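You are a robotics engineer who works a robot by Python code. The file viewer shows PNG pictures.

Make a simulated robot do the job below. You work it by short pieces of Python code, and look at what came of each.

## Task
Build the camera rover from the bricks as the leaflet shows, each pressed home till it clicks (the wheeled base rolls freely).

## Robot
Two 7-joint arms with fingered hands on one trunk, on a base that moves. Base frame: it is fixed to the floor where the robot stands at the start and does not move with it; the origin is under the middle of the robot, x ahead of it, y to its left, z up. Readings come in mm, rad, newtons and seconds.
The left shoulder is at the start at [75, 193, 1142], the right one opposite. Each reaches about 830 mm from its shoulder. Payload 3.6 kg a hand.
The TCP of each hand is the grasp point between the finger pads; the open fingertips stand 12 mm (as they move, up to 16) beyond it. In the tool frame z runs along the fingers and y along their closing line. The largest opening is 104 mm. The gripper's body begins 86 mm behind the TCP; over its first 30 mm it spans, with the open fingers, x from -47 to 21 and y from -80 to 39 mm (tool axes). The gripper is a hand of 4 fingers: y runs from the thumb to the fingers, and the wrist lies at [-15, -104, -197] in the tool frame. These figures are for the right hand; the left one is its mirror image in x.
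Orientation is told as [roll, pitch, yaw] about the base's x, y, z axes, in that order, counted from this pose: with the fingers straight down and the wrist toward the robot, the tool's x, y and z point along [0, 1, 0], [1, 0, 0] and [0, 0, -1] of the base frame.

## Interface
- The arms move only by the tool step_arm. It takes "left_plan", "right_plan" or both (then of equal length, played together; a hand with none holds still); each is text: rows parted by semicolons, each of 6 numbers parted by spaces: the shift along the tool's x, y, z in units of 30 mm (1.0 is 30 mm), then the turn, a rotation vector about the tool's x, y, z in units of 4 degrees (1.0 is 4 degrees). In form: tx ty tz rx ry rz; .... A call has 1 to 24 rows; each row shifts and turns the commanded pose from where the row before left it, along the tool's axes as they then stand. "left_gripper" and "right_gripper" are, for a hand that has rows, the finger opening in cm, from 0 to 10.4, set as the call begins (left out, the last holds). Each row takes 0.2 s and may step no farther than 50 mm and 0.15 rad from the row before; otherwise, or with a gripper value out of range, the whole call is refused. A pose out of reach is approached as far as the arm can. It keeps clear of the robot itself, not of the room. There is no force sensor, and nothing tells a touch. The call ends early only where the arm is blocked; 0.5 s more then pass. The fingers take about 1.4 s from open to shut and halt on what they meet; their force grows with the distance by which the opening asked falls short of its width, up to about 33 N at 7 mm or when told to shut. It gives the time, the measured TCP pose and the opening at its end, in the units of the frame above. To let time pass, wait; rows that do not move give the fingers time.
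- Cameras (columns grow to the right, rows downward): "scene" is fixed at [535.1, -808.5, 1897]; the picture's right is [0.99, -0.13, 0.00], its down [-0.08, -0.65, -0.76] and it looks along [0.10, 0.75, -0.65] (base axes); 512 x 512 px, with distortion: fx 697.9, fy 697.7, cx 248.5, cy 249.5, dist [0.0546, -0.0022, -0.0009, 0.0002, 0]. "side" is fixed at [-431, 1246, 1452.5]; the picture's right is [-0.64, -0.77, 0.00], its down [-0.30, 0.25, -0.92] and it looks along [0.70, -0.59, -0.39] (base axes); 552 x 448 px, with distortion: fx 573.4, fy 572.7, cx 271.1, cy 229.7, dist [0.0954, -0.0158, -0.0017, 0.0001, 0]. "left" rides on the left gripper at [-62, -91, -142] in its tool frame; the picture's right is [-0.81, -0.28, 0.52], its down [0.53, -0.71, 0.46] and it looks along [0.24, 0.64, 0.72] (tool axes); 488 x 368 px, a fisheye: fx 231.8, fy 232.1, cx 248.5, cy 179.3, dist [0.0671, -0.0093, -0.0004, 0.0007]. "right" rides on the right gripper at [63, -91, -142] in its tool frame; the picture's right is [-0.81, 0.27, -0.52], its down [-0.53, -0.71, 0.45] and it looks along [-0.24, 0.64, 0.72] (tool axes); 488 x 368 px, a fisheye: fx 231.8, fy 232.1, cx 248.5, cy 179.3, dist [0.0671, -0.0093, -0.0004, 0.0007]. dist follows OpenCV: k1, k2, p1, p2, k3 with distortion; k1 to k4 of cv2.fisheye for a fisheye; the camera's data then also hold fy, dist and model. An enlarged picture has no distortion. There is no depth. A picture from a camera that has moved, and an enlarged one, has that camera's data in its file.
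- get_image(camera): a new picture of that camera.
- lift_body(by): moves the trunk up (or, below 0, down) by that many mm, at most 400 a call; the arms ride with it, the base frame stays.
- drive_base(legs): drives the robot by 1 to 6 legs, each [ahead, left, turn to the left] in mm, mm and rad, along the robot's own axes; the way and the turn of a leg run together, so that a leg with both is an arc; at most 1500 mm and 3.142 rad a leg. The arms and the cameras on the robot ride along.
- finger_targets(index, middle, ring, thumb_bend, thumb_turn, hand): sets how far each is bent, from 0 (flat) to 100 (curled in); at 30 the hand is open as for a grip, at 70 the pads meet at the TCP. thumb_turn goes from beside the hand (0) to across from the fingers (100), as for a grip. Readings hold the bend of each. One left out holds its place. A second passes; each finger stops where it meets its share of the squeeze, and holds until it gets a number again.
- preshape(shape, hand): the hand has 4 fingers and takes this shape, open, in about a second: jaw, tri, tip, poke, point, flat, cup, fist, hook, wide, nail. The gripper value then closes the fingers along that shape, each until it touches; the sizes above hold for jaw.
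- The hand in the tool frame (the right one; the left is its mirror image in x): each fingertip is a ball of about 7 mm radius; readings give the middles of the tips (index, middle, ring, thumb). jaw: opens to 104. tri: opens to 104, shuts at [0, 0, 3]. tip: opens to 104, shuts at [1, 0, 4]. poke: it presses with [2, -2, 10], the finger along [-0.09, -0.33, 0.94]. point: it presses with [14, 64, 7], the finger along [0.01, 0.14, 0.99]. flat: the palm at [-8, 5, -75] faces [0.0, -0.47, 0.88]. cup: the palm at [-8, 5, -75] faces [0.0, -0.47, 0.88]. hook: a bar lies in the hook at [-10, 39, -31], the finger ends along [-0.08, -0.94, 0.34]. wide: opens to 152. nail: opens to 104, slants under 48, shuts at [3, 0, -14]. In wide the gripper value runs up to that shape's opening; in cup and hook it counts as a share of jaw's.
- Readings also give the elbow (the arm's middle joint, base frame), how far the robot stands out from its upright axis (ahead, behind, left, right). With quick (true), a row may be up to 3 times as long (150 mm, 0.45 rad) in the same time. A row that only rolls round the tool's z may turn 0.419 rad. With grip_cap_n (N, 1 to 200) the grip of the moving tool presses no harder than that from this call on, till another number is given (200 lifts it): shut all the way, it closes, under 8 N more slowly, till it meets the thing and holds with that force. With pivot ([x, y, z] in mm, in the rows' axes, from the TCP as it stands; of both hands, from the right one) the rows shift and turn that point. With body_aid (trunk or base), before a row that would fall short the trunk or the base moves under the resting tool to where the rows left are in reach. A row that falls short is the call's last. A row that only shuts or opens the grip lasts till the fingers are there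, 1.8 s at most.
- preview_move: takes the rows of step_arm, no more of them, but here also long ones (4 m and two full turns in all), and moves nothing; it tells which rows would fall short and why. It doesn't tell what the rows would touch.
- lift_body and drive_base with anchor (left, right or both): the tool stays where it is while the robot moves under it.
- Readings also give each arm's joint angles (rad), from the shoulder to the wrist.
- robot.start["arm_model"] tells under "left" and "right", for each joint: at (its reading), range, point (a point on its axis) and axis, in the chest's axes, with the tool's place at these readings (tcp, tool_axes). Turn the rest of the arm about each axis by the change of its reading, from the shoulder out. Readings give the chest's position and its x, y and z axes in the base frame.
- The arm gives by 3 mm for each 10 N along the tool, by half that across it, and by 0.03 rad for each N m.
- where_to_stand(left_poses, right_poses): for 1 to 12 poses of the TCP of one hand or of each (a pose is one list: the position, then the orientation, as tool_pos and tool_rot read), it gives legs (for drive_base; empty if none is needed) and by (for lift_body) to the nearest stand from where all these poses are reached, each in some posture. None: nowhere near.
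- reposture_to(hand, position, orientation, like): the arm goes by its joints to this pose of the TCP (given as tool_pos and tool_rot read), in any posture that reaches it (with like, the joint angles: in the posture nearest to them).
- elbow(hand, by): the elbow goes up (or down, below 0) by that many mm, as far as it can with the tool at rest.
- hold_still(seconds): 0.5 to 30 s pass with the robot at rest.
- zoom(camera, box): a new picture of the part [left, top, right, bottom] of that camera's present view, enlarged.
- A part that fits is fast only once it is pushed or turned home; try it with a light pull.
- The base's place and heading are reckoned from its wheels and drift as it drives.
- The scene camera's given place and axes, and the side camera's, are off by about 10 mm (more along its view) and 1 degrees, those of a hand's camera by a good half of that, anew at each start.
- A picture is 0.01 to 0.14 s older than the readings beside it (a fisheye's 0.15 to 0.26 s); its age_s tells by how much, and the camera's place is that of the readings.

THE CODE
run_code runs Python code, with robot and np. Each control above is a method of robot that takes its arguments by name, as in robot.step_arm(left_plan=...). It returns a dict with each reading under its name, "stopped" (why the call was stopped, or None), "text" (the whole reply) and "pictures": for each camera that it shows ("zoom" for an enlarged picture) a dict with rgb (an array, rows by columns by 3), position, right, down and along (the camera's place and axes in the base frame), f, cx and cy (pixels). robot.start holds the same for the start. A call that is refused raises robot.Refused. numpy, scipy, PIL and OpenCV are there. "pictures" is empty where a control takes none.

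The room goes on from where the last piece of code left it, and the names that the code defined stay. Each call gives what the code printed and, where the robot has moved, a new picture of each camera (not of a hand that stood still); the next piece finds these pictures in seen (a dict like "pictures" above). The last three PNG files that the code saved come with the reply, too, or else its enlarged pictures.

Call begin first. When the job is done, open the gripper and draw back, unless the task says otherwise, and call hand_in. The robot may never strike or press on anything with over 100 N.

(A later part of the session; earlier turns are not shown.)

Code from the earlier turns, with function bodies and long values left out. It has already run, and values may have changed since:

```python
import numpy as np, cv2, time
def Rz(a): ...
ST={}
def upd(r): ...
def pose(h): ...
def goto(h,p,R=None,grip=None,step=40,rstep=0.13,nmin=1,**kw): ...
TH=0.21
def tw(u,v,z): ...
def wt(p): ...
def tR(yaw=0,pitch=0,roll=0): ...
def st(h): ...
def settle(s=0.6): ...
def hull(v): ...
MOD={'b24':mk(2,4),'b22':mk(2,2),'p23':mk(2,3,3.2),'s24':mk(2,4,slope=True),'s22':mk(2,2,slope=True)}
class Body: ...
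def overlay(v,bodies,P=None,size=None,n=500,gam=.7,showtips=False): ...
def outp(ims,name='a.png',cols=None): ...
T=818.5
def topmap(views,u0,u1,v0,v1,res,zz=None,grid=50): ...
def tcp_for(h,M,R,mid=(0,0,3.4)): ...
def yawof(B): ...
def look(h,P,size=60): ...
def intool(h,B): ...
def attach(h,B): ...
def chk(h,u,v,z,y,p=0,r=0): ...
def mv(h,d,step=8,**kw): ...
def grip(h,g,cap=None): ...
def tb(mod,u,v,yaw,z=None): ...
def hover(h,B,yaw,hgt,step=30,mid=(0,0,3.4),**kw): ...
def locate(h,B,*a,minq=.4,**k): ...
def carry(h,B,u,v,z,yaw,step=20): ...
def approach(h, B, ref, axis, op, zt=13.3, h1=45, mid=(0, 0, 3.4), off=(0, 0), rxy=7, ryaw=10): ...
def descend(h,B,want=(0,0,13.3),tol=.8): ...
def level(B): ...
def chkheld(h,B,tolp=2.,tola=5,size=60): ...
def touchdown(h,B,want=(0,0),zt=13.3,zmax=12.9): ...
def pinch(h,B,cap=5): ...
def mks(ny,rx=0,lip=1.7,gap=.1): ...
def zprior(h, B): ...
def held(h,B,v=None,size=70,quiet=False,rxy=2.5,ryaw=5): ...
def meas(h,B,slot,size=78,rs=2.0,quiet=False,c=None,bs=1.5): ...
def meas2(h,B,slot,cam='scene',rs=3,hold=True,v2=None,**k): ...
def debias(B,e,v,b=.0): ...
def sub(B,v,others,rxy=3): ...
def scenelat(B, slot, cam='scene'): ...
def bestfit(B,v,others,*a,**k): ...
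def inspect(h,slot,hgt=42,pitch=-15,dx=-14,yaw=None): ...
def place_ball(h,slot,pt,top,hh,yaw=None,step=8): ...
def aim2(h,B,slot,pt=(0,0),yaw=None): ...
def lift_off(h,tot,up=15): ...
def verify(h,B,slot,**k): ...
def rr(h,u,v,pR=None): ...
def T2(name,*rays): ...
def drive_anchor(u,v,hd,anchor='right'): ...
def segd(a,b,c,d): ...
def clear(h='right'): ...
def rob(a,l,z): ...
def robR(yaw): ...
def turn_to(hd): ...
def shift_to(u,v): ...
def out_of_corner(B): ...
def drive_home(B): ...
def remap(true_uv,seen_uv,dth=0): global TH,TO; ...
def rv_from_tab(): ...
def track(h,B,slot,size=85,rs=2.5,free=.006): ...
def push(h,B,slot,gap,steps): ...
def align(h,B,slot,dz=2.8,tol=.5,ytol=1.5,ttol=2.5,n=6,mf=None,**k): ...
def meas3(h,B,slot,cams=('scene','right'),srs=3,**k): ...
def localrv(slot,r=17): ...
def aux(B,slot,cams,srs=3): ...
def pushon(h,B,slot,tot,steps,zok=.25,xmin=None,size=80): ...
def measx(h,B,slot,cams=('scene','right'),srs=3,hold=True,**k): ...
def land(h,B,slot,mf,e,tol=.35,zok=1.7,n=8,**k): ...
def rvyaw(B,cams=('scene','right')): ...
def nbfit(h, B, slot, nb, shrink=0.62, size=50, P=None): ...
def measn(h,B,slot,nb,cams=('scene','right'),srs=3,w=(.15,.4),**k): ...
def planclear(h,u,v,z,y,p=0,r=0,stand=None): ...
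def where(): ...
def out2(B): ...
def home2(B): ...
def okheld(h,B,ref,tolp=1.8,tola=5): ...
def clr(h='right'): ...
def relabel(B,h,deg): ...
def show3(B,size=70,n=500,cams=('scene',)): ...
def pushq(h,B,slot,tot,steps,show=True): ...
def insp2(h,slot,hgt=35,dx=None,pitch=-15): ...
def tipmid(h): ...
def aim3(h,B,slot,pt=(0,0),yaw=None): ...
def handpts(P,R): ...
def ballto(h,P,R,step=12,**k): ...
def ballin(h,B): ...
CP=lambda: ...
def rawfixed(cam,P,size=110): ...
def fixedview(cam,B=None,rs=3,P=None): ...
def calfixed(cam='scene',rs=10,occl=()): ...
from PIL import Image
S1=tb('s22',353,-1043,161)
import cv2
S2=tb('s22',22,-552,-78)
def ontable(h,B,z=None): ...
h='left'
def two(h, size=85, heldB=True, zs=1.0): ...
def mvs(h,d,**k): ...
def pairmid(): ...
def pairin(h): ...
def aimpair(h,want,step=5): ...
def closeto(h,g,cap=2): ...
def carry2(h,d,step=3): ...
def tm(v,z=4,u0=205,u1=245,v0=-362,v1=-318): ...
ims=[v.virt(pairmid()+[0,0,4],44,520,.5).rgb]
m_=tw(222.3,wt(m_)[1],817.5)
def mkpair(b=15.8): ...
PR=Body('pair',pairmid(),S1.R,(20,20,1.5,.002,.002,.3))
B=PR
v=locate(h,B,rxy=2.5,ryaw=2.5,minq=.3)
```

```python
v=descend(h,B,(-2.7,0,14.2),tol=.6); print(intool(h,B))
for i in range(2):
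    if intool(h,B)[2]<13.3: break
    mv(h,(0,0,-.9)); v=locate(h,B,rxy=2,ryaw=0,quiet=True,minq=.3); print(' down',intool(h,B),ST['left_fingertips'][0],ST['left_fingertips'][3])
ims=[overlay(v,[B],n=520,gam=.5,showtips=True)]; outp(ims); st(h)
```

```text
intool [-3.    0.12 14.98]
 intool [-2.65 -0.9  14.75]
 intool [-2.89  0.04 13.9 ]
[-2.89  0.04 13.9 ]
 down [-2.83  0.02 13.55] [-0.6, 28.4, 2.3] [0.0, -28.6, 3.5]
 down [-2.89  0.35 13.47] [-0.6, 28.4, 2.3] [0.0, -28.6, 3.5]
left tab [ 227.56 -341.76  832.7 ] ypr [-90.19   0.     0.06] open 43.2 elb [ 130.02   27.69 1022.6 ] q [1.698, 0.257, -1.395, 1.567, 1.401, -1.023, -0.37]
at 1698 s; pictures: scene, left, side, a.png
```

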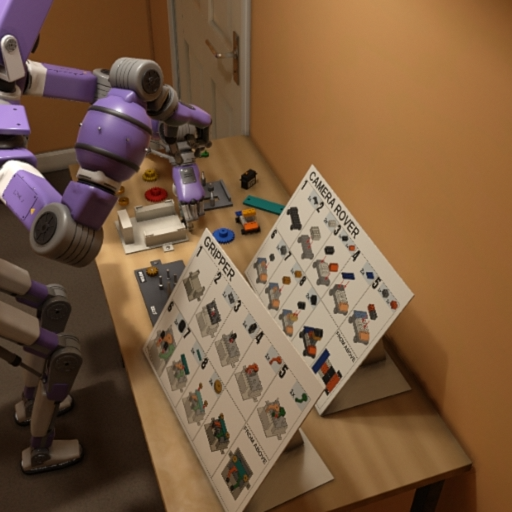

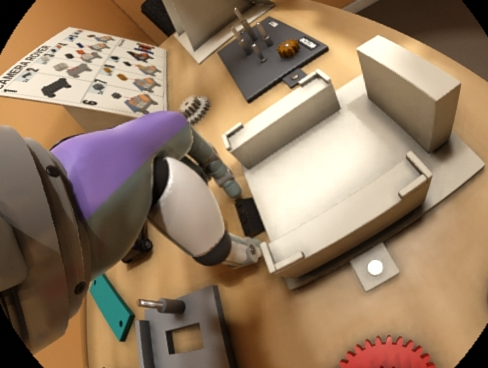

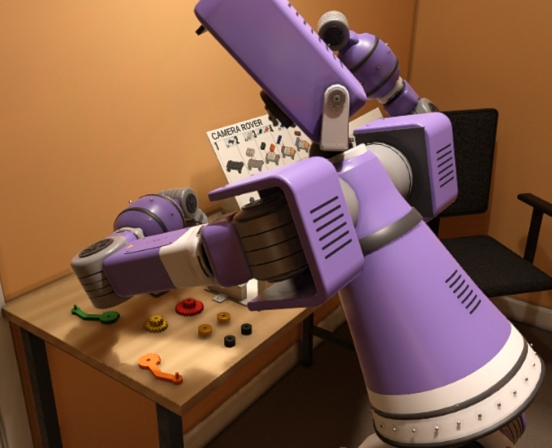

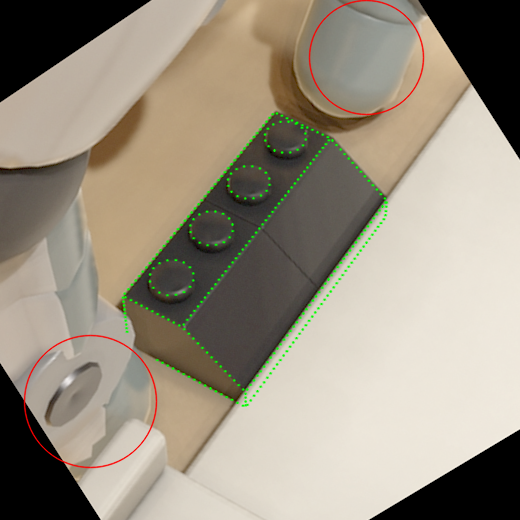

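```python
mv(h,(0,0,.5)); B.ref=intool(h,B); grip(h,0,5); attach(h,B); B.zin=13.5
def seam(h,n=520):
    v=look(h,PR.p+[0,0,4],50); return v.virt(PR.p+[0,0,4],44,n,.5).rgb
ims=[seam(h)]; chkheld(h,B,3.,4); B.ref=intool(h,B)
mv(h,(1.5,0,2),step=1.5); p,R=pose(h); B.p=p+R@B.rel[0]; ims.append(seam(h))
mv(h,(6,0,6),step=2); chkheld(h,B); ims.append(seam(h)); print(ST['left_fingertips'][0],ST['left_fingertips'][3]); outp(ims,cols=3)
```

```text
opening 28.9 tips [0.6, 19.9, 3.8] [0.2, -21.7, 2.9]
 held tab [ 223.11 -343.22  818.29] yaw 179.31 pitch 1.04 roll 1.55 [-2.38  1.27 13.51] lat 0.9 28.9 q 0.67
 held tab [ 228.69 -343.8   825.99] yaw -174.10 pitch 2.82 roll 2.01 [-4.42  1.99 13.5 ] lat 2.2 14.9 q 0.19
Traceback (most recent call last):
  File "code289", line 6, in <module>
    mv(h,(6,0,6),step=2); chkheld(h,B); ims.append(seam(h)); print(ST['left_fingertips'][0],ST['left_fingertips'][3]); outp(ims,cols=3)
                          ~~~~~~~^^^^^
RuntimeError: grip changed
at 1704 s; pictures: scene, left, side, a.png
```

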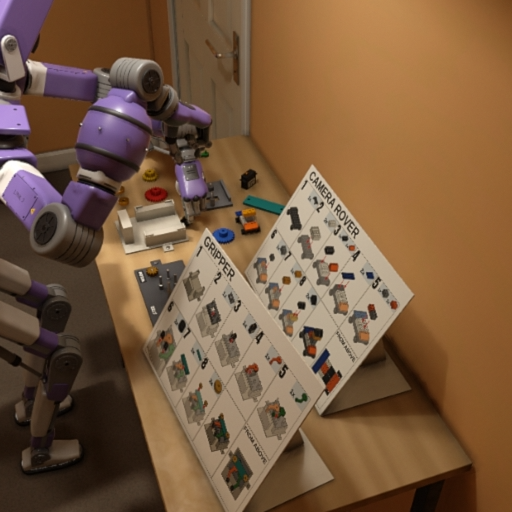

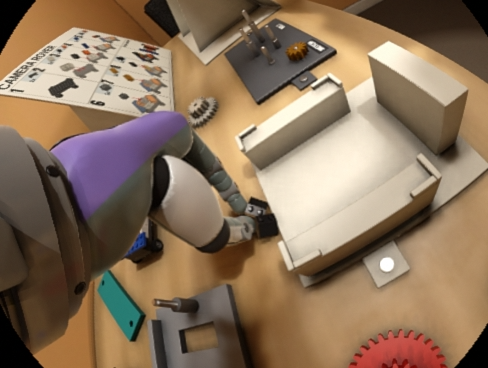

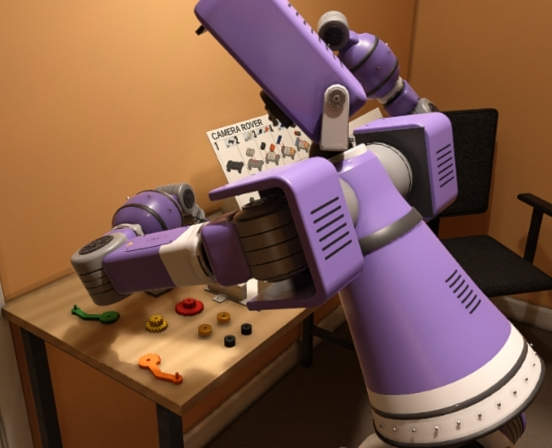

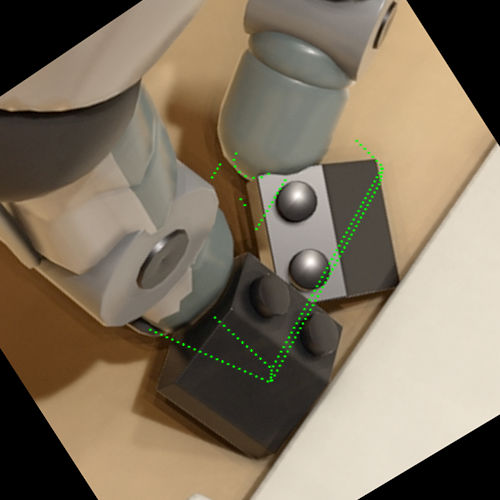

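```python
ims2=ims+[seam(h)]; outp(ims2,cols=3); st(h); print(ST['left_fingertips'])
r=robot.zoom(camera='scene',box=[170,190,240,260]); Image.fromarray(r['pictures']['zoom']['rgb']).save('b.png')
```

```text
left tab [ 234.77 -342.17  840.5 ] ypr [-90.14  -0.23   0.17] open 14.9 elb [ 131.07   25.83 1026.2 ] q [1.71, 0.248, -1.379, 1.546, 1.421, -1.037, -0.387]
[[-1.4, 10.9, 2.8], [8.3, -2.7, -57.4], [25.5, -5.1, -64.2], [-1.0, -10.1, 0.9]]
at 1707 s; pictures: a.png, b.png
```

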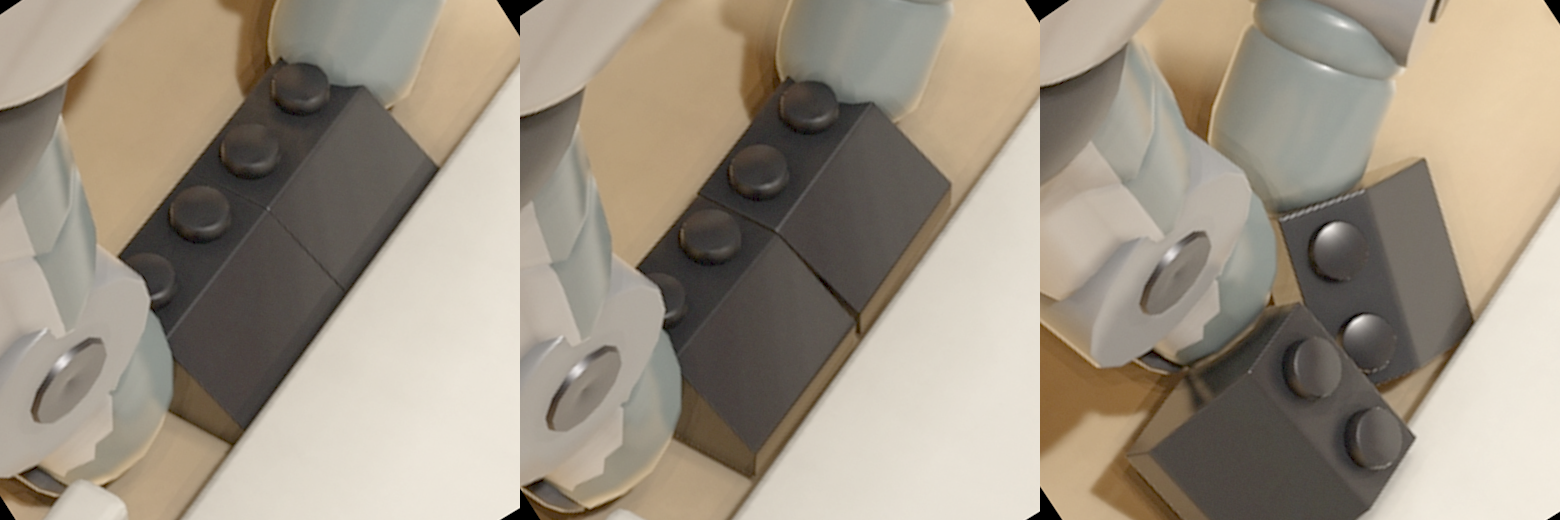

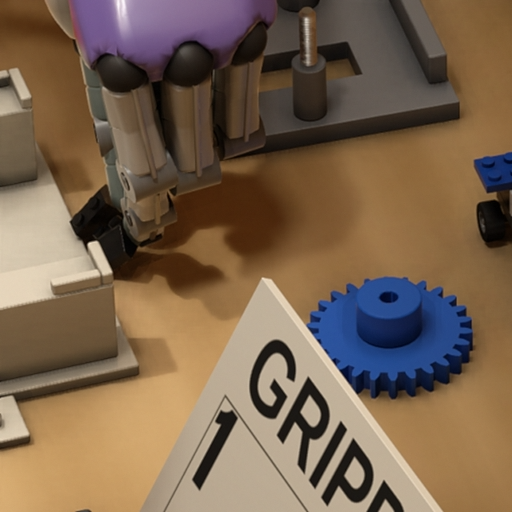

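```python
grip(h,34); settle(.6)
v=look(h,tw(226,-341,T+4),70); ims=[v.virt(tw(226,-341,T+4),64,600,.5).rgb]
r=robot.zoom(camera='scene',box=[170,190,240,260]); ims.append(cv2.resize(r['pictures']['zoom']['rgb'],(600,600))); outp(ims)
```

```text
opening 34.5 tips [0.4, 23.9, 4.7] [0.0, -24.9, 3.6]
at 1712 s; pictures: scene, left, side, a.png
```

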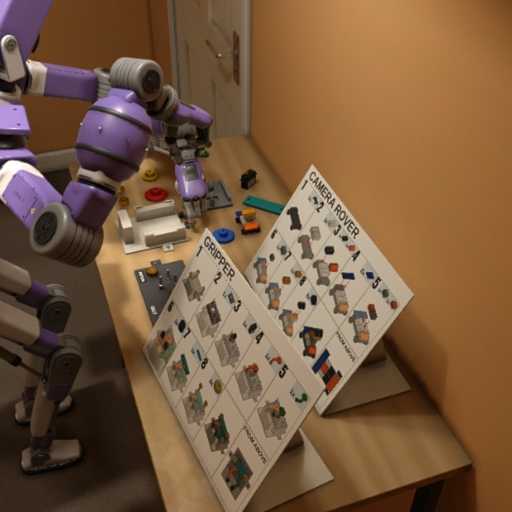

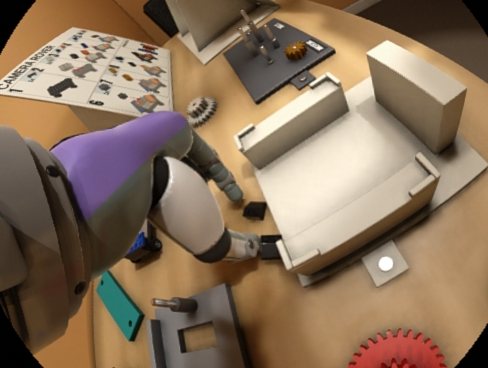

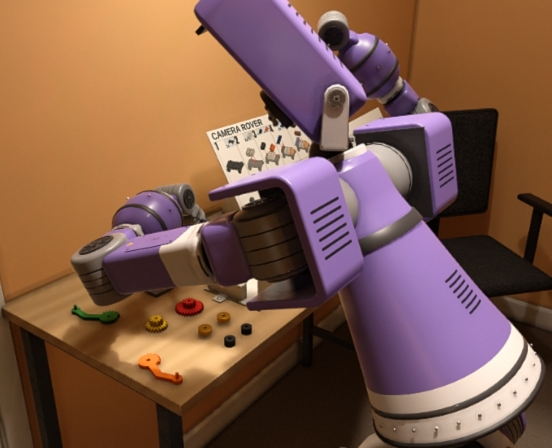

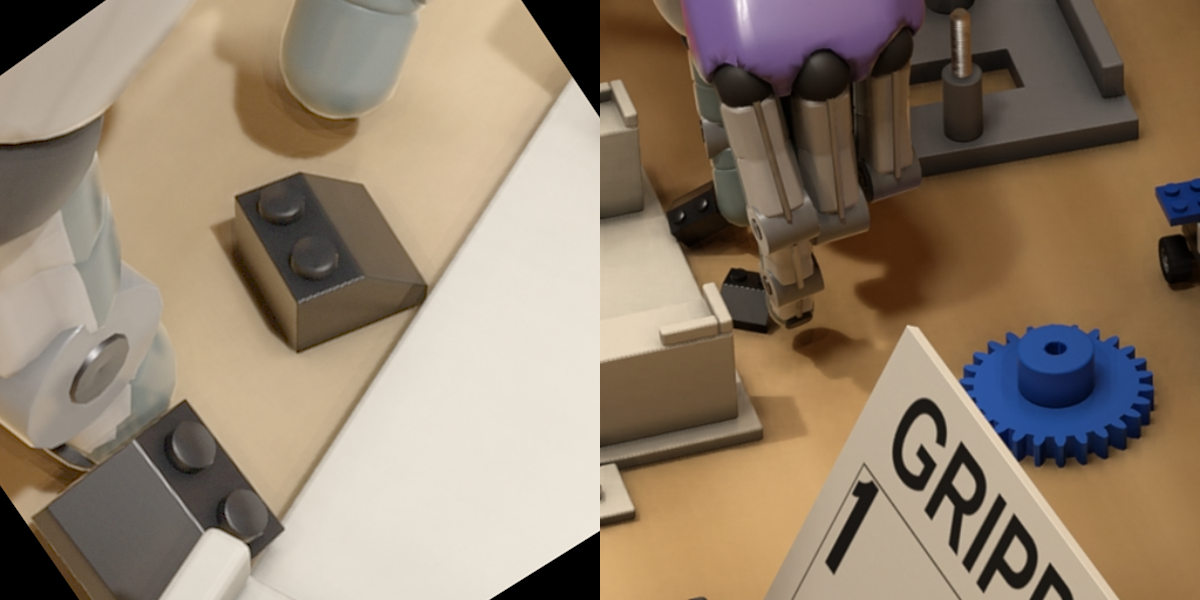

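```python
mv(h,(2,0,6),step=2); mv(h,(12,-10,30),step=6); settle()
v=look(h,tw(226,-330,T+4),90); ims=[v.virt(tw(226,-330,T+4),80,600,.5).rgb,(255*(topmap([v],195,255,-360,-300,0.1,T+5,10)/255.)**.5).astype(np.uint8)]
r=robot.zoom(camera='scene',box=[170,190,230,250]); ims.append(cv2.resize(r['pictures']['zoom']['rgb'],(600,600))); outp(ims,cols=3)
```

```text
at 1717 s; pictures: scene, left, side, a.png
```

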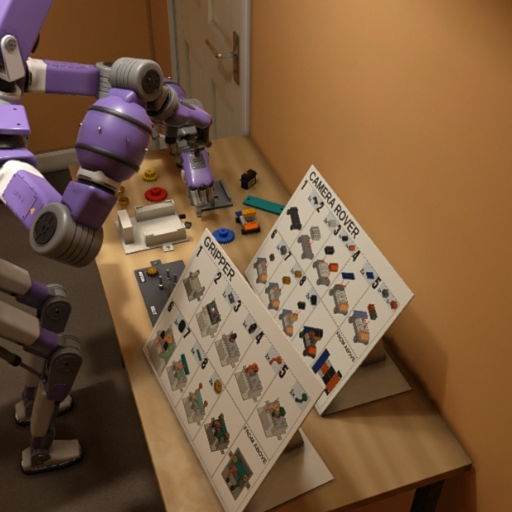

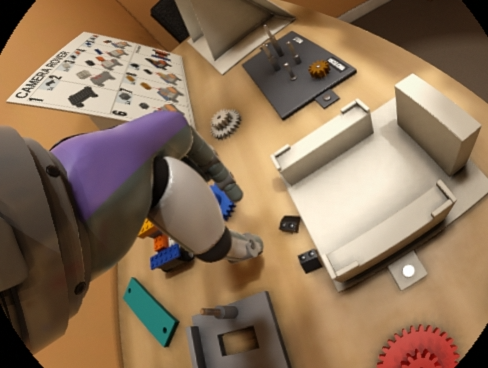

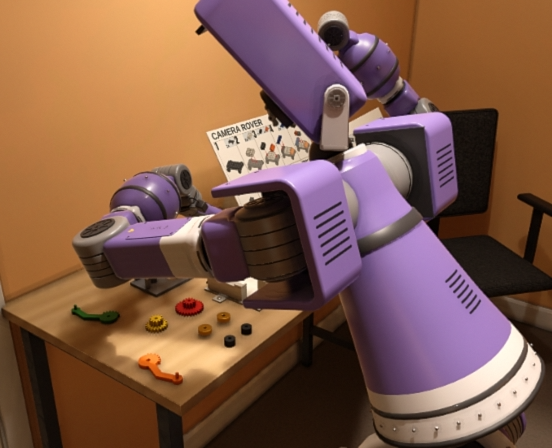

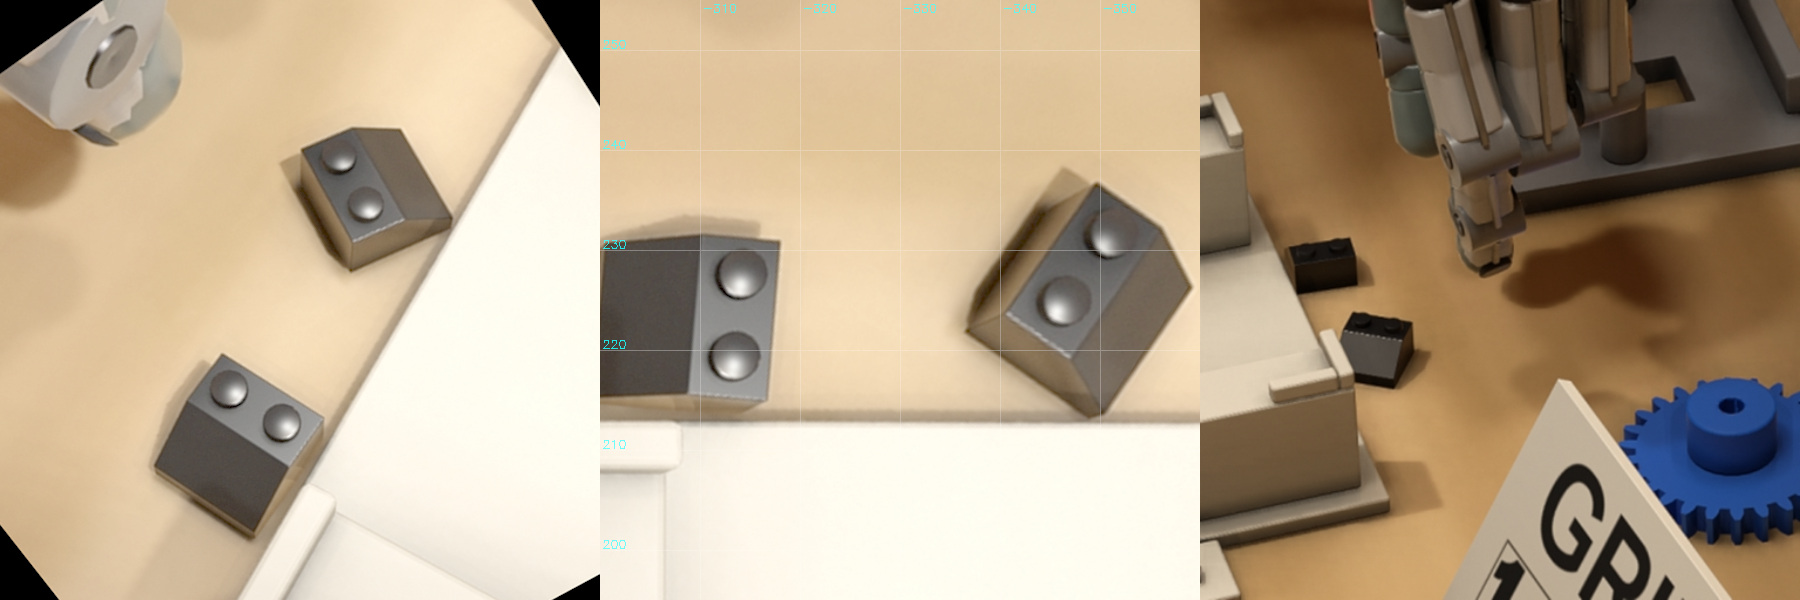

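```python
S1=tb('s22',225.5,-347,-123,817.5); S2=tb('s22',222,-307,86,817.5)
v=locate(h,S1,rxy=4,ryaw=8,minq=.3); print(S1.desc()); v=locate(h,S2,rxy=4,ryaw=8,minq=.3); print(S2.desc())
ims=[overlay(look(h,pairmid(),90),[S1,S2],n=550,gam=.5)]
B=S1; chk('left',226,-347,850,-33)
goto(h,tw(240,-350,890),tR(-60),step=12,rstep=.08); R=tR(yawof(B)+90); goto(h,tcp_for(h,B.p+[0,0,40],R,(-1,0,3.4)),R,step=12,rstep=.08,grip=30); settle(); st(h)
v=locate(h,S1,rxy=4,ryaw=5,minq=.3); print(S1.desc(),intool(h,S1)); ims.append(overlay(v,[S1],n=550,gam=.5,showtips=True)); outp(ims)
```

```text
fit: ['l/0: 185 of 213']
tab [ 225.06 -350.12  816.93] yaw -125.13 pitch -0.02 roll 0.03
 fit: ['l/0: 189 of 206']
tab [ 222.96 -308.42  817.29] yaw 85.47 pitch 0.02 roll 0.01
left (226, -347, 850, -33, 0, 0) err 0.0 q [ 1.62  0.19 -1.39  1.86  0.6  -1.42  0.99] marg 0.59 elb [ 123.    7. 1000.] | every row is in reach
left tab [ 227.35 -349.71  861.  ] ypr [-35.42  -0.06   0.17] open 28.4 elb [ 135.81   11.42 1022.3 ] q [1.707, 0.197, -1.442, 1.857, 0.677, -1.36, 1.002]
 fit: ['l/0: 134 of 157']
tab [ 227.06 -349.79  818.96] yaw -124.73 pitch -0.03 roll 0.02 [ 1.34  0.18 41.04]
at 1721 s; pictures: scene, left, side, a.png
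```

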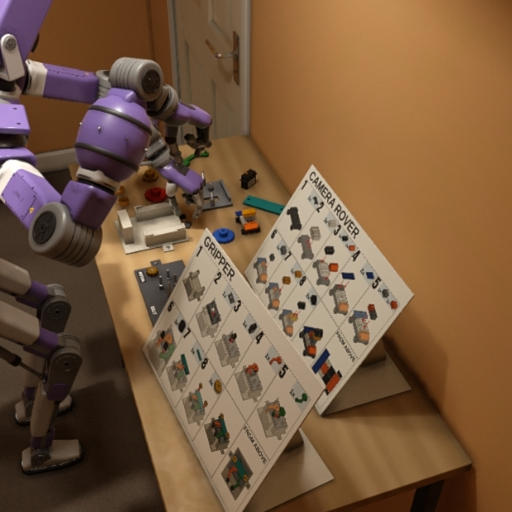

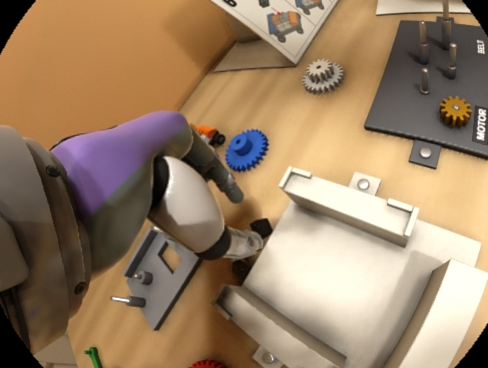

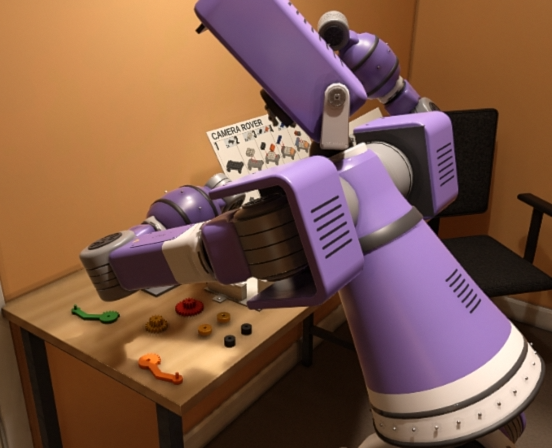

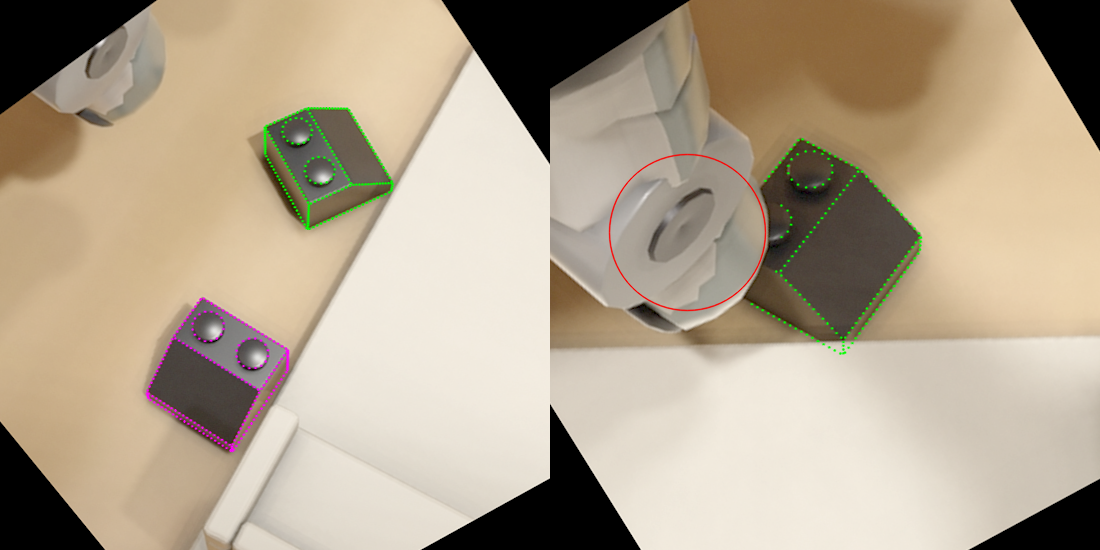

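```python
v=descend(h,B,(-2,0,27)); v=descend(h,B,(-2,0,19.6),tol=.6); print(B.desc(),intool(h,B),ST['left_fingertips'][0],ST['left_fingertips'][3]); ims=[overlay(v,[B],n=420,gam=.5,showtips=True)]
p,R=pose(h); dy=Rz(-TH)@R[:,1]; dy[2]=0
for d in (8,5):
    y0=intool(h,B)[1]; mv(h,dy*d,step=1.5); p,R=pose(h); y=intool(h,B)[1]
    if y<-7.5: B.p=B.p+R[:,1]*(-7.5-y)
    v=locate(h,B,rxy=3.5,ryaw=10,minq=.3); print(B.desc(),intool(h,B),ST['left_fingertips'][3]); ims.append(overlay(v,[B],n=420,gam=.5,showtips=True))
outp(ims,cols=3)
```

```text
intool [-2.95  0.39 30.59]
 intool [-1.31  0.25 26.54]
 intool [-1.92 -0.41 21.22]
 intool [-1.65  0.67 19.92]
 intool [-3.27 -0.68 19.72]
tab [ 226.62 -349.88  818.06] yaw -124.78 pitch -0.02 roll 0.02 [-3.27 -0.68 19.72] [-0.2, 21.8, 4.1] [0.0, -23.2, 3.0]
 fit: ['l/0: 132 of 150']
tab [ 225.86 -349.84  818.68] yaw -124.73 pitch -0.02 roll 0.02 [-3.55 -8.47 19.59] [0.0, -23.2, 3.0]
 fit: ['l/0: 127 of 142']
tab [ 229.2  -352.16  818.57] yaw -124.57 pitch -0.02 roll 0.01 [-3.54 -9.69 19.5 ] [0.0, -23.2, 3.0]
at 1731 s; pictures: scene, left, side, a.png
```

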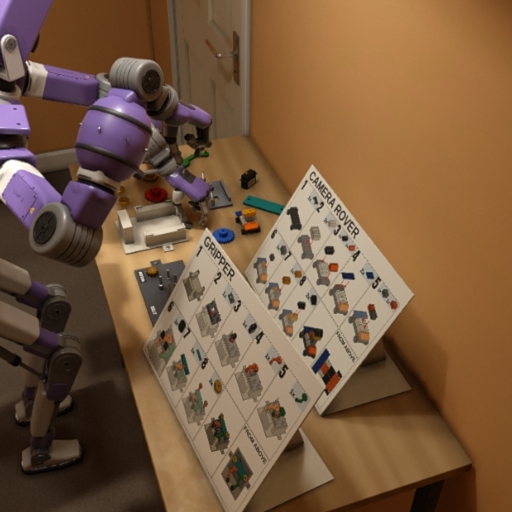

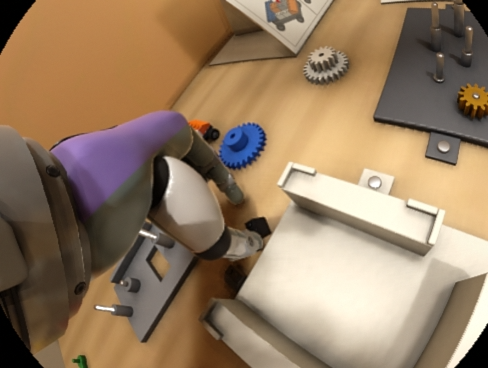

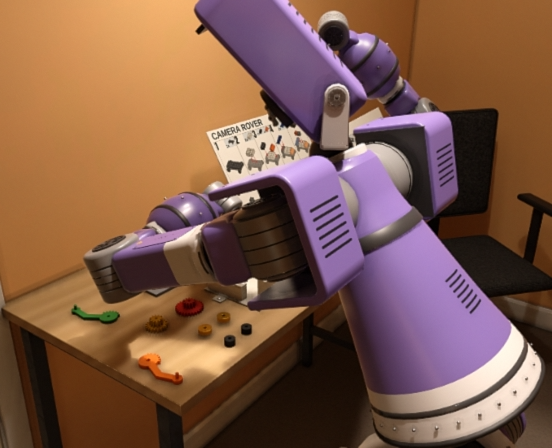

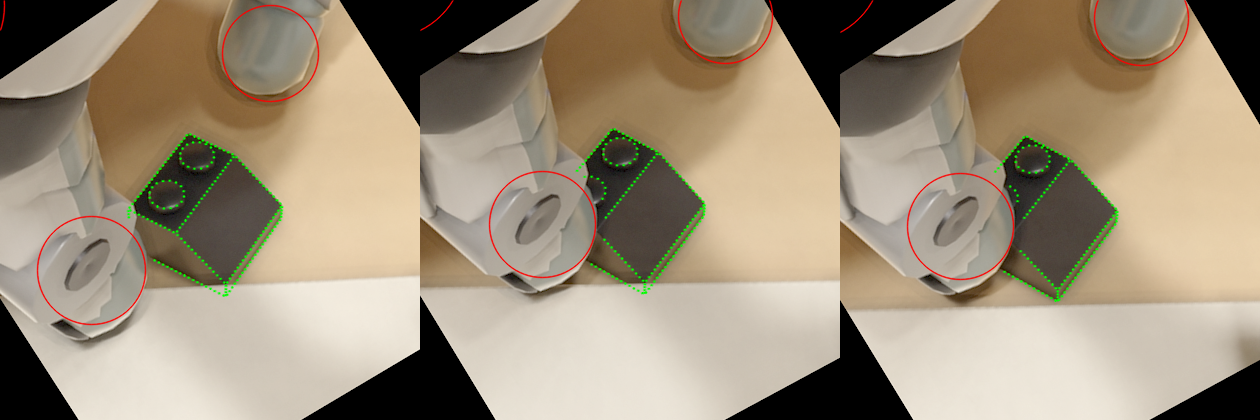

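```python
ims=[]
for d in (9,9):
    mv(h,dy*d,step=1.5); p,R=pose(h); y=intool(h,B)[1]
    if y<-9.5: B.p=B.p+R[:,1]*(-9.5-y)
    v=locate(h,B,rxy=3.5,ryaw=10,minq=.3); print(B.desc(),intool(h,B),ST['left_fingertips'][3]); ims.append(overlay(v,[B],n=420,gam=.5,showtips=True))
mv(h,-dy*9,step=3); v=locate(h,B,rxy=3.5,ryaw=5,minq=.3); print(B.desc(),intool(h,B)); ims.append(overlay(v,[B],n=420,gam=.5,showtips=True))
outp(ims,cols=3)
```

```text
fit: ['l/0: 130 of 140']
tab [ 235.72 -357.36  818.36] yaw -125.88 pitch -0.02 roll 0.01 [ -4.13 -10.52  20.31] [0.0, -23.2, 3.0]
 fit: ['l/0: 138 of 146']
tab [ 241.85 -363.65  818.67] yaw -126.47 pitch -0.03 roll 0.01 [ -4.67 -10.37  19.12] [0.0, -23.2, 3.0]
 fit: ['l/0: 180 of 196']
tab [ 242.15 -363.6   819.54] yaw -125.94 pitch -0.02 roll 0.02 [-4.73 -0.86 19.66]
at 1737 s; pictures: scene, left, side, a.png
```

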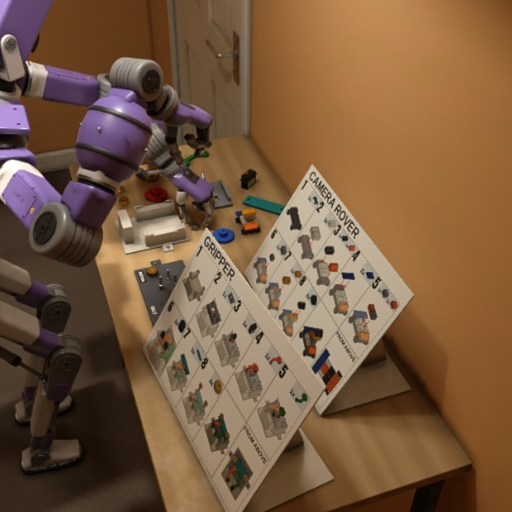

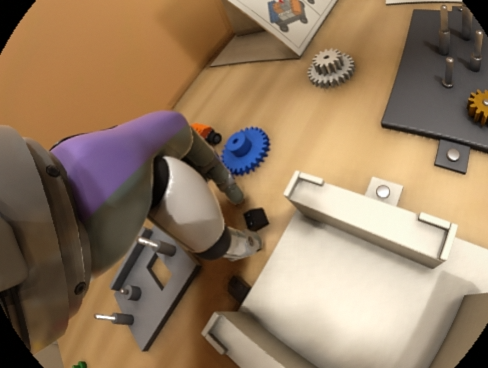

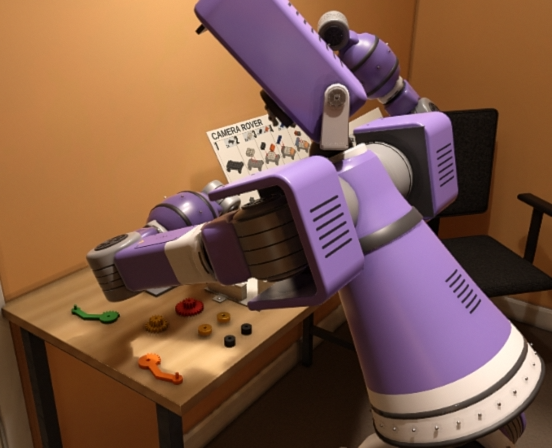

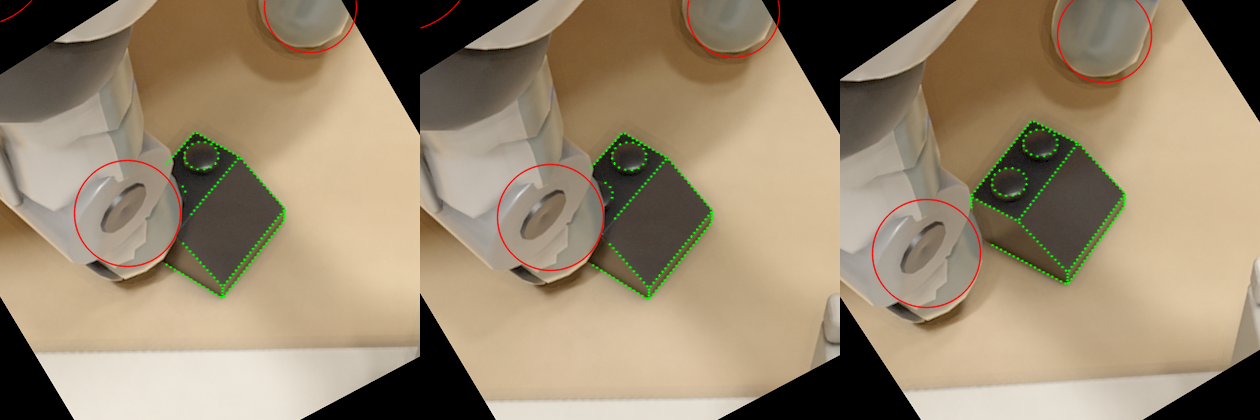

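```python
mv(h,(0,0,15),step=5); mv(h,(5,15,35),step=10)
goto(h,tw(250,-325,890),tR(-94),step=12,rstep=.08); upd(robot.preshape(shape='nail',hand='left')); ims=[]
for g in (28,24,20,16):
    grip(h,g,5); print(g,ST['left_fingertips'])
    p,R=pose(h); P=p+R@np.array([-2,0,-12.]); v=look(h,P,70); a=v.virt(P,64,400,.6).rgb
    r=look('right',P,90); b=r.virt(P,80,400,.6).rgb; ims.append((a,b))
outp([a for a,b in ims]+[b for a,b in ims],cols=4)
```

```text
opening 28.4 tips [-1.8, 20.8, -14.1] [-2.0, -21.8, -14.6]
28 [[-1.8, 20.8, -14.1], [8.8, -4.3, -46.9], [25.4, -7.8, -55.2], [-2.0, -21.8, -14.6]]
 opening 24.1 tips [-2.2, 19.1, -13.9] [-1.6, -20.0, -15.5]
24 [[-2.2, 19.1, -13.9], [8.8, -4.3, -46.9], [25.0, -6.5, -55.4], [-1.6, -20.0, -15.5]]
 opening 19.9 tips [-2.6, 17.3, -14.3] [-2.2, -18.4, -15.4]
20 [[-2.6, 17.3, -14.3], [8.8, -4.7, -47.1], [25.3, -7.2, -55.6], [-2.2, -18.4, -15.4]]
 opening 16.6 tips [-2.9, 16.0, -13.2] [-2.3, -16.0, -15.3]
16 [[-2.9, 16.0, -13.2], [9.0, -3.2, -48.5], [25.1, -7.3, -54.6], [-2.3, -16.0, -15.3]]
at 1751 s; pictures: scene, left, side, a.png
```

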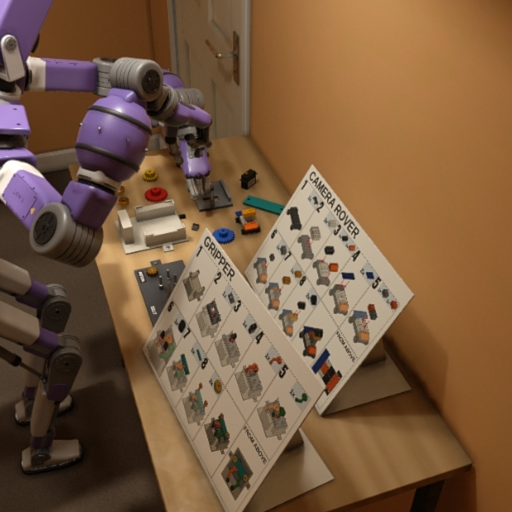

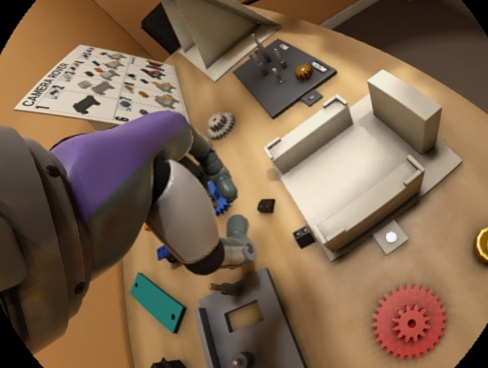

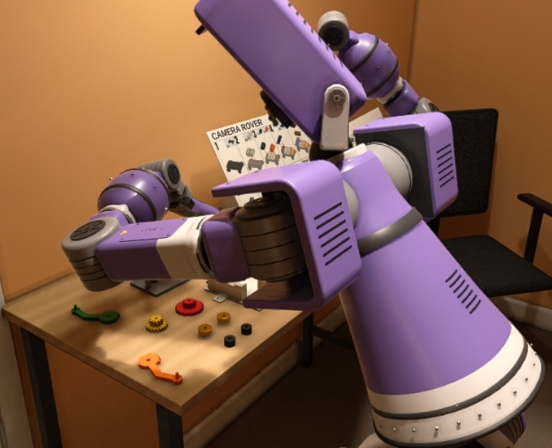

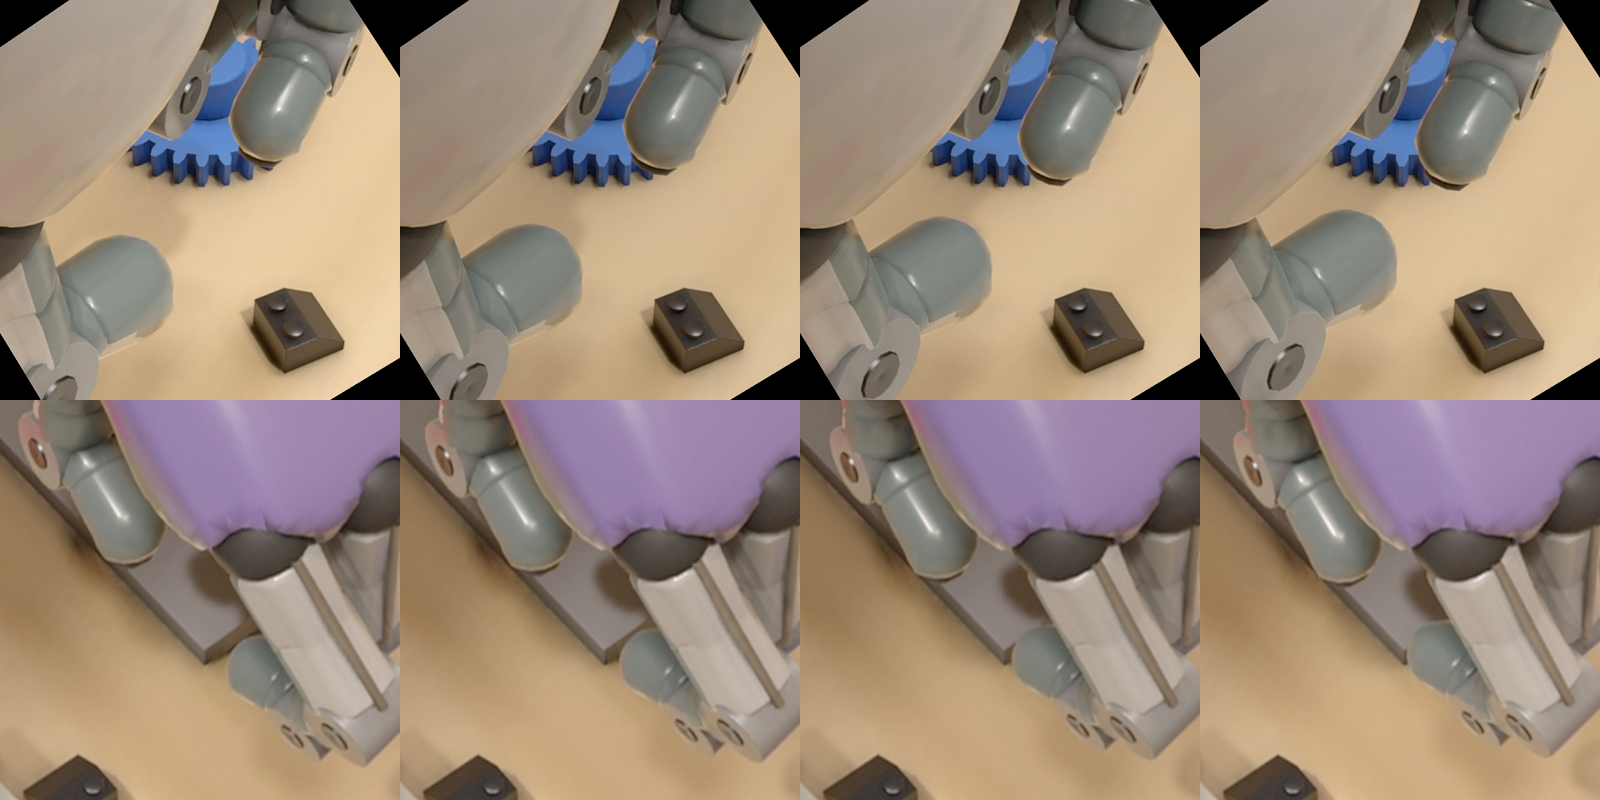

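```python
for a in [(242,-364,812,-126),(242,-364,850,-126),(223,-308,812,-94.5),(245,-345,812,0),(245,-345,812,25),(245,-345,812,45)]: chk('left',*a)
for s in [(-233,-213,0),(-190,-299,0),(-200,-270,0),(-210,-250,0)]: planclear('left',360,-406,868,-92,stand=s)
```

```text
left (242, -364, 812, -126, 0, 0) err 0.0 q [ 1.71 -0.04 -1.34  0.99  1.73 -1.35 -1.29] marg 0.36 elb [ 134.  -63. 1027.] | every row is in reach
left (242, -364, 850, -126, 0, 0) err 0.0 q [ 1.77 -0.02 -1.31  1.06  1.75 -1.39 -1.23] marg 0.38 elb [ 141.  -57. 1044.] | every row is in reach
left (223, -308, 812, -94.5, 0, 0) err 0.0 q [ 1.65  0.35 -1.39  1.6   1.46 -1.02 -0.52] marg 0.75 elb [ 119.   55. 1013.] | every row is in reach
left (245, -345, 812, 0, 0, 0) err 0.0 q [ 1.48  0.02 -1.36  1.68  0.3  -1.72  1.4 ] marg 0.29 elb [102. -47. 962.] | every row is in reach
left (245, -345, 812, 25, 0, 0) err 0.0 q [ 1.44 -0.14 -1.32  1.5   0.21 -1.96  1.69] marg 0.05 elb [ 91. -95. 959.] | every row is in reach
left (245, -345, 812, 45, 0, 0) err 0.0 q [ 1.68 -0.23 -1.54  1.3   0.63 -1.99  2.18] marg 0.02 elb [ 117. -122. 1020.] | every row is in reach
(360, -406, 868, -92, 0, 0) (-233, -213, 0) err 1.9 q4 0.20 marg 0.02 upper 485 fore 263 hand 157 cam 262 elb [ 121. -168. 1101.] wr [ 376. -301. 1065.]
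(360, -406, 868, -92, 0, 0) (-190, -299, 0) err 0.0 q4 1.18 marg 0.58 upper 518 fore 261 hand 157 cam 262 elb [ 188.  -85. 1052.] wr [ 379. -302. 1065.]
(360, -406, 868, -92, 0, 0) (-200, -270, 0) err 0.0 q4 1.02 marg 0.46 upper 515 fore 261 hand 157 cam 262 elb [ 180.  -91. 1057.] wr [ 379. -302. 1065.]
(360, -406, 868, -92, 0, 0) (-210, -250, 0) err 0.0 q4 0.87 marg 0.37 upper 511 fore 261 hand 157 cam 262 elb [ 170. -102. 1064.] wr [ 379. -302. 1065.]
at 1751 s; pictures: scene, side
```

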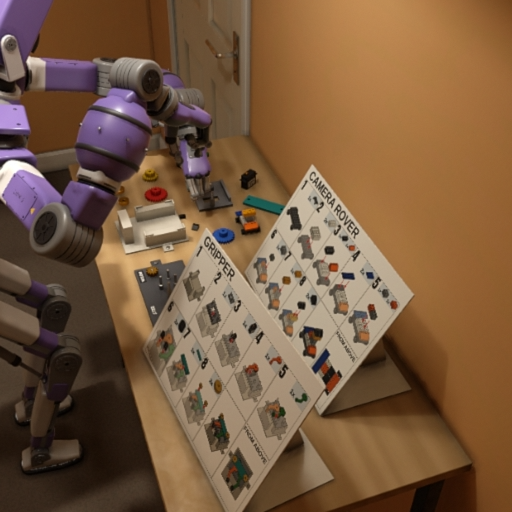

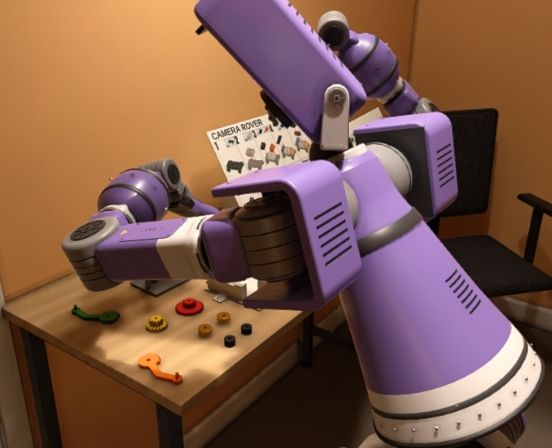

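```python
upd(robot.preshape(shape='tip',hand='left')); grip(h,28,5)
B=S1; goto(h,tw(245,-360,885),tR(-36),step=12,rstep=.08)
v=approach(h,B,-36,'y',28,mid=(-3.6,0,3.4),rxy=4,ryaw=5)
v=touchdown(h,B,(-3.4,0),zt=14,zmax=13.4); v=pinch(h,B); B.zin=13.5; outp([overlay(v,[B],n=450,gam=.5)])
```

```text
opening 28.4 tips [0.2, 20.9, 4.3] [-0.9, -22.3, 2.3]
 fit: ['l/0: 184 of 199']
tab [ 242.7  -361.76  817.66] yaw -125.98 pitch -0.02 roll 0.03
 fit: ['l/0: 172 of 186']
tab [ 243.7  -363.56  816.52] yaw -125.89 pitch -0.02 roll 0.01 [-4.4   0.53 24.07]
 intool [-2.09 -1.02 16.55]
 intool [-3.91 -0.39 14.68]
 down [-3.99 -0.27 13.7 ]
 down [-4.07 -0.44 12.74]
 opening 14.3 tips [-1.5, 13.0, 4.0] [0.0, -13.9, 3.6]
 held tab [ 242.72 -364.74  816.76] yaw -126.61 pitch -0.52 roll 0.01 [-4.03  0.59 13.63] lat 0.6 14.3 q 0.86
 held tab [ 242.19 -363.07  823.32] yaw -126.55 pitch -0.62 roll -0.87 [-4.43  0.52 12.46] lat 0.5 13.6 q 0.85
at 1767 s; pictures: scene, left, side, a.png
```

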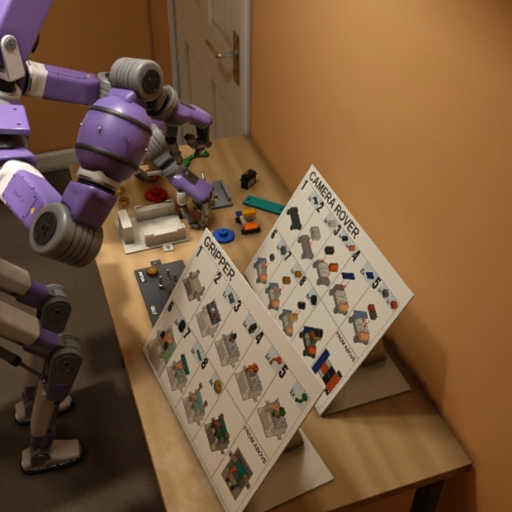

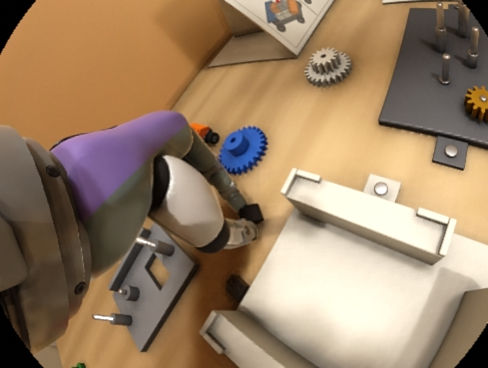

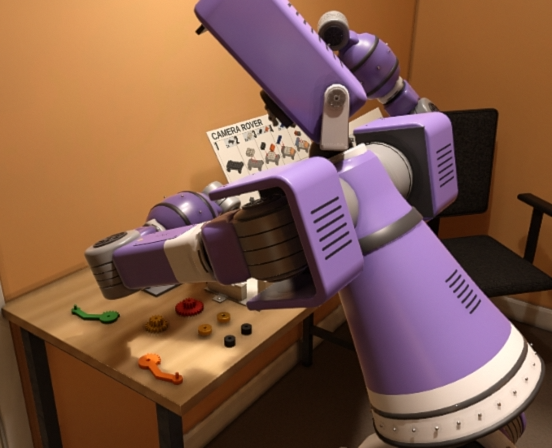

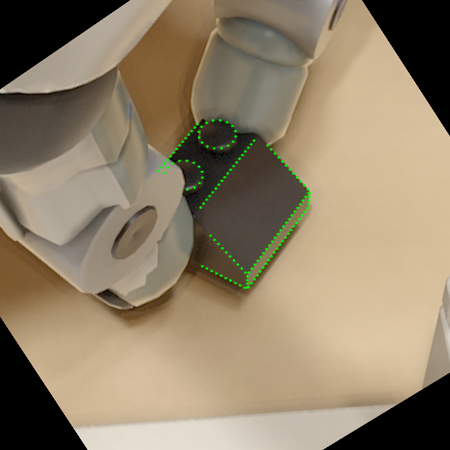

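```python
B.zin=13.2; B.ref=intool(h,B)
carry(h,B,250,-347,T+10,-90,step=5); chkheld(h,B)
carry(h,B,250,-347,T+2,-90,step=4); chkheld(h,B); mv(h,(0,0,817.2-B.p[2]),step=1.5); chkheld(h,B)
grip(h,27); B.zin=None; level(B); v=locate(h,B,rxy=2.5,ryaw=5); print(B.desc(),intool(h,B))
mv(h,(0,0,6),step=3); mv(h,(0,0,45),step=10); v=locate(h,B,rxy=2.5,ryaw=5); print(B.desc(),intool(h,B))
goto(h,tw(252,-347,885),tR(yawof(B)),step=12,rstep=.09); upd(robot.preshape(shape='nail',hand='left')); grip(h,28,5)
v=locate(h,B,rxy=4,ryaw=5); print(B.desc(),intool(h,B))
hover(h,B,yawof(B),20,step=12,mid=(-2,0,-6)); v=locate(h,B,rxy=3,ryaw=2.5); print(B.desc(),intool(h,B)); st(h)
outp([overlay(v,[B],n=500,gam=.5,showtips=True)])
```

```text
held tab [ 251.22 -347.41  828.18] yaw -89.98 pitch -0.40 roll 0.11 [-4.22  0.98 13.18] lat 0.1 13.6 q 0.84
 held tab [ 249.35 -348.59  820.44] yaw -90.21 pitch -1.45 roll -0.03 [-4.44  0.86 13.17] lat 0.3 13.6 q 0.70
 held tab [ 249.44 -347.37  817.92] yaw -90.12 pitch -0.33 roll -0.15 [-4.23  1.02 13.2 ] lat 0.1 12.9 q 0.90
 opening 29.7 tips [0.1, 21.0, 3.9] [-0.1, -22.8, 3.6]
 fit: ['l/0: 179 of 206']
tab [ 248.96 -347.47  818.06] yaw -90.67 pitch -0.01 roll -0.01 [-4.42  0.42 13.14]
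 fit: ['l/0: 175 of 205']
tab [ 249.48 -347.54  817.97] yaw -90.78 pitch -0.03 roll 0.03 [-4.59 -0.63 63.62]
 opening 29.0 tips [-1.7, 21.1, -13.4] [-1.9, -22.2, -14.6]
 fit: ['l/0: 173 of 213']
tab [ 249.79 -346.1   818.04] yaw -90.65 pitch -0.03 roll 0.02 [-1.    1.71 64.26]
 fit: ['l/0: 136 of 163']
tab [ 248.66 -347.45  819.14] yaw -90.69 pitch -0.01 roll 0.04 [-1.36 -0.11 13.77]
left tab [ 251.72 -348.    833.9 ] ypr [-90.6    0.06  -0.06] open 29.0 elb [ 132.14   13.36 1025.9 ] q [1.707, 0.201, -1.37, 1.429, 1.457, -1.038, -0.48]
at 1786 s; pictures: scene, left, side, a.png
```

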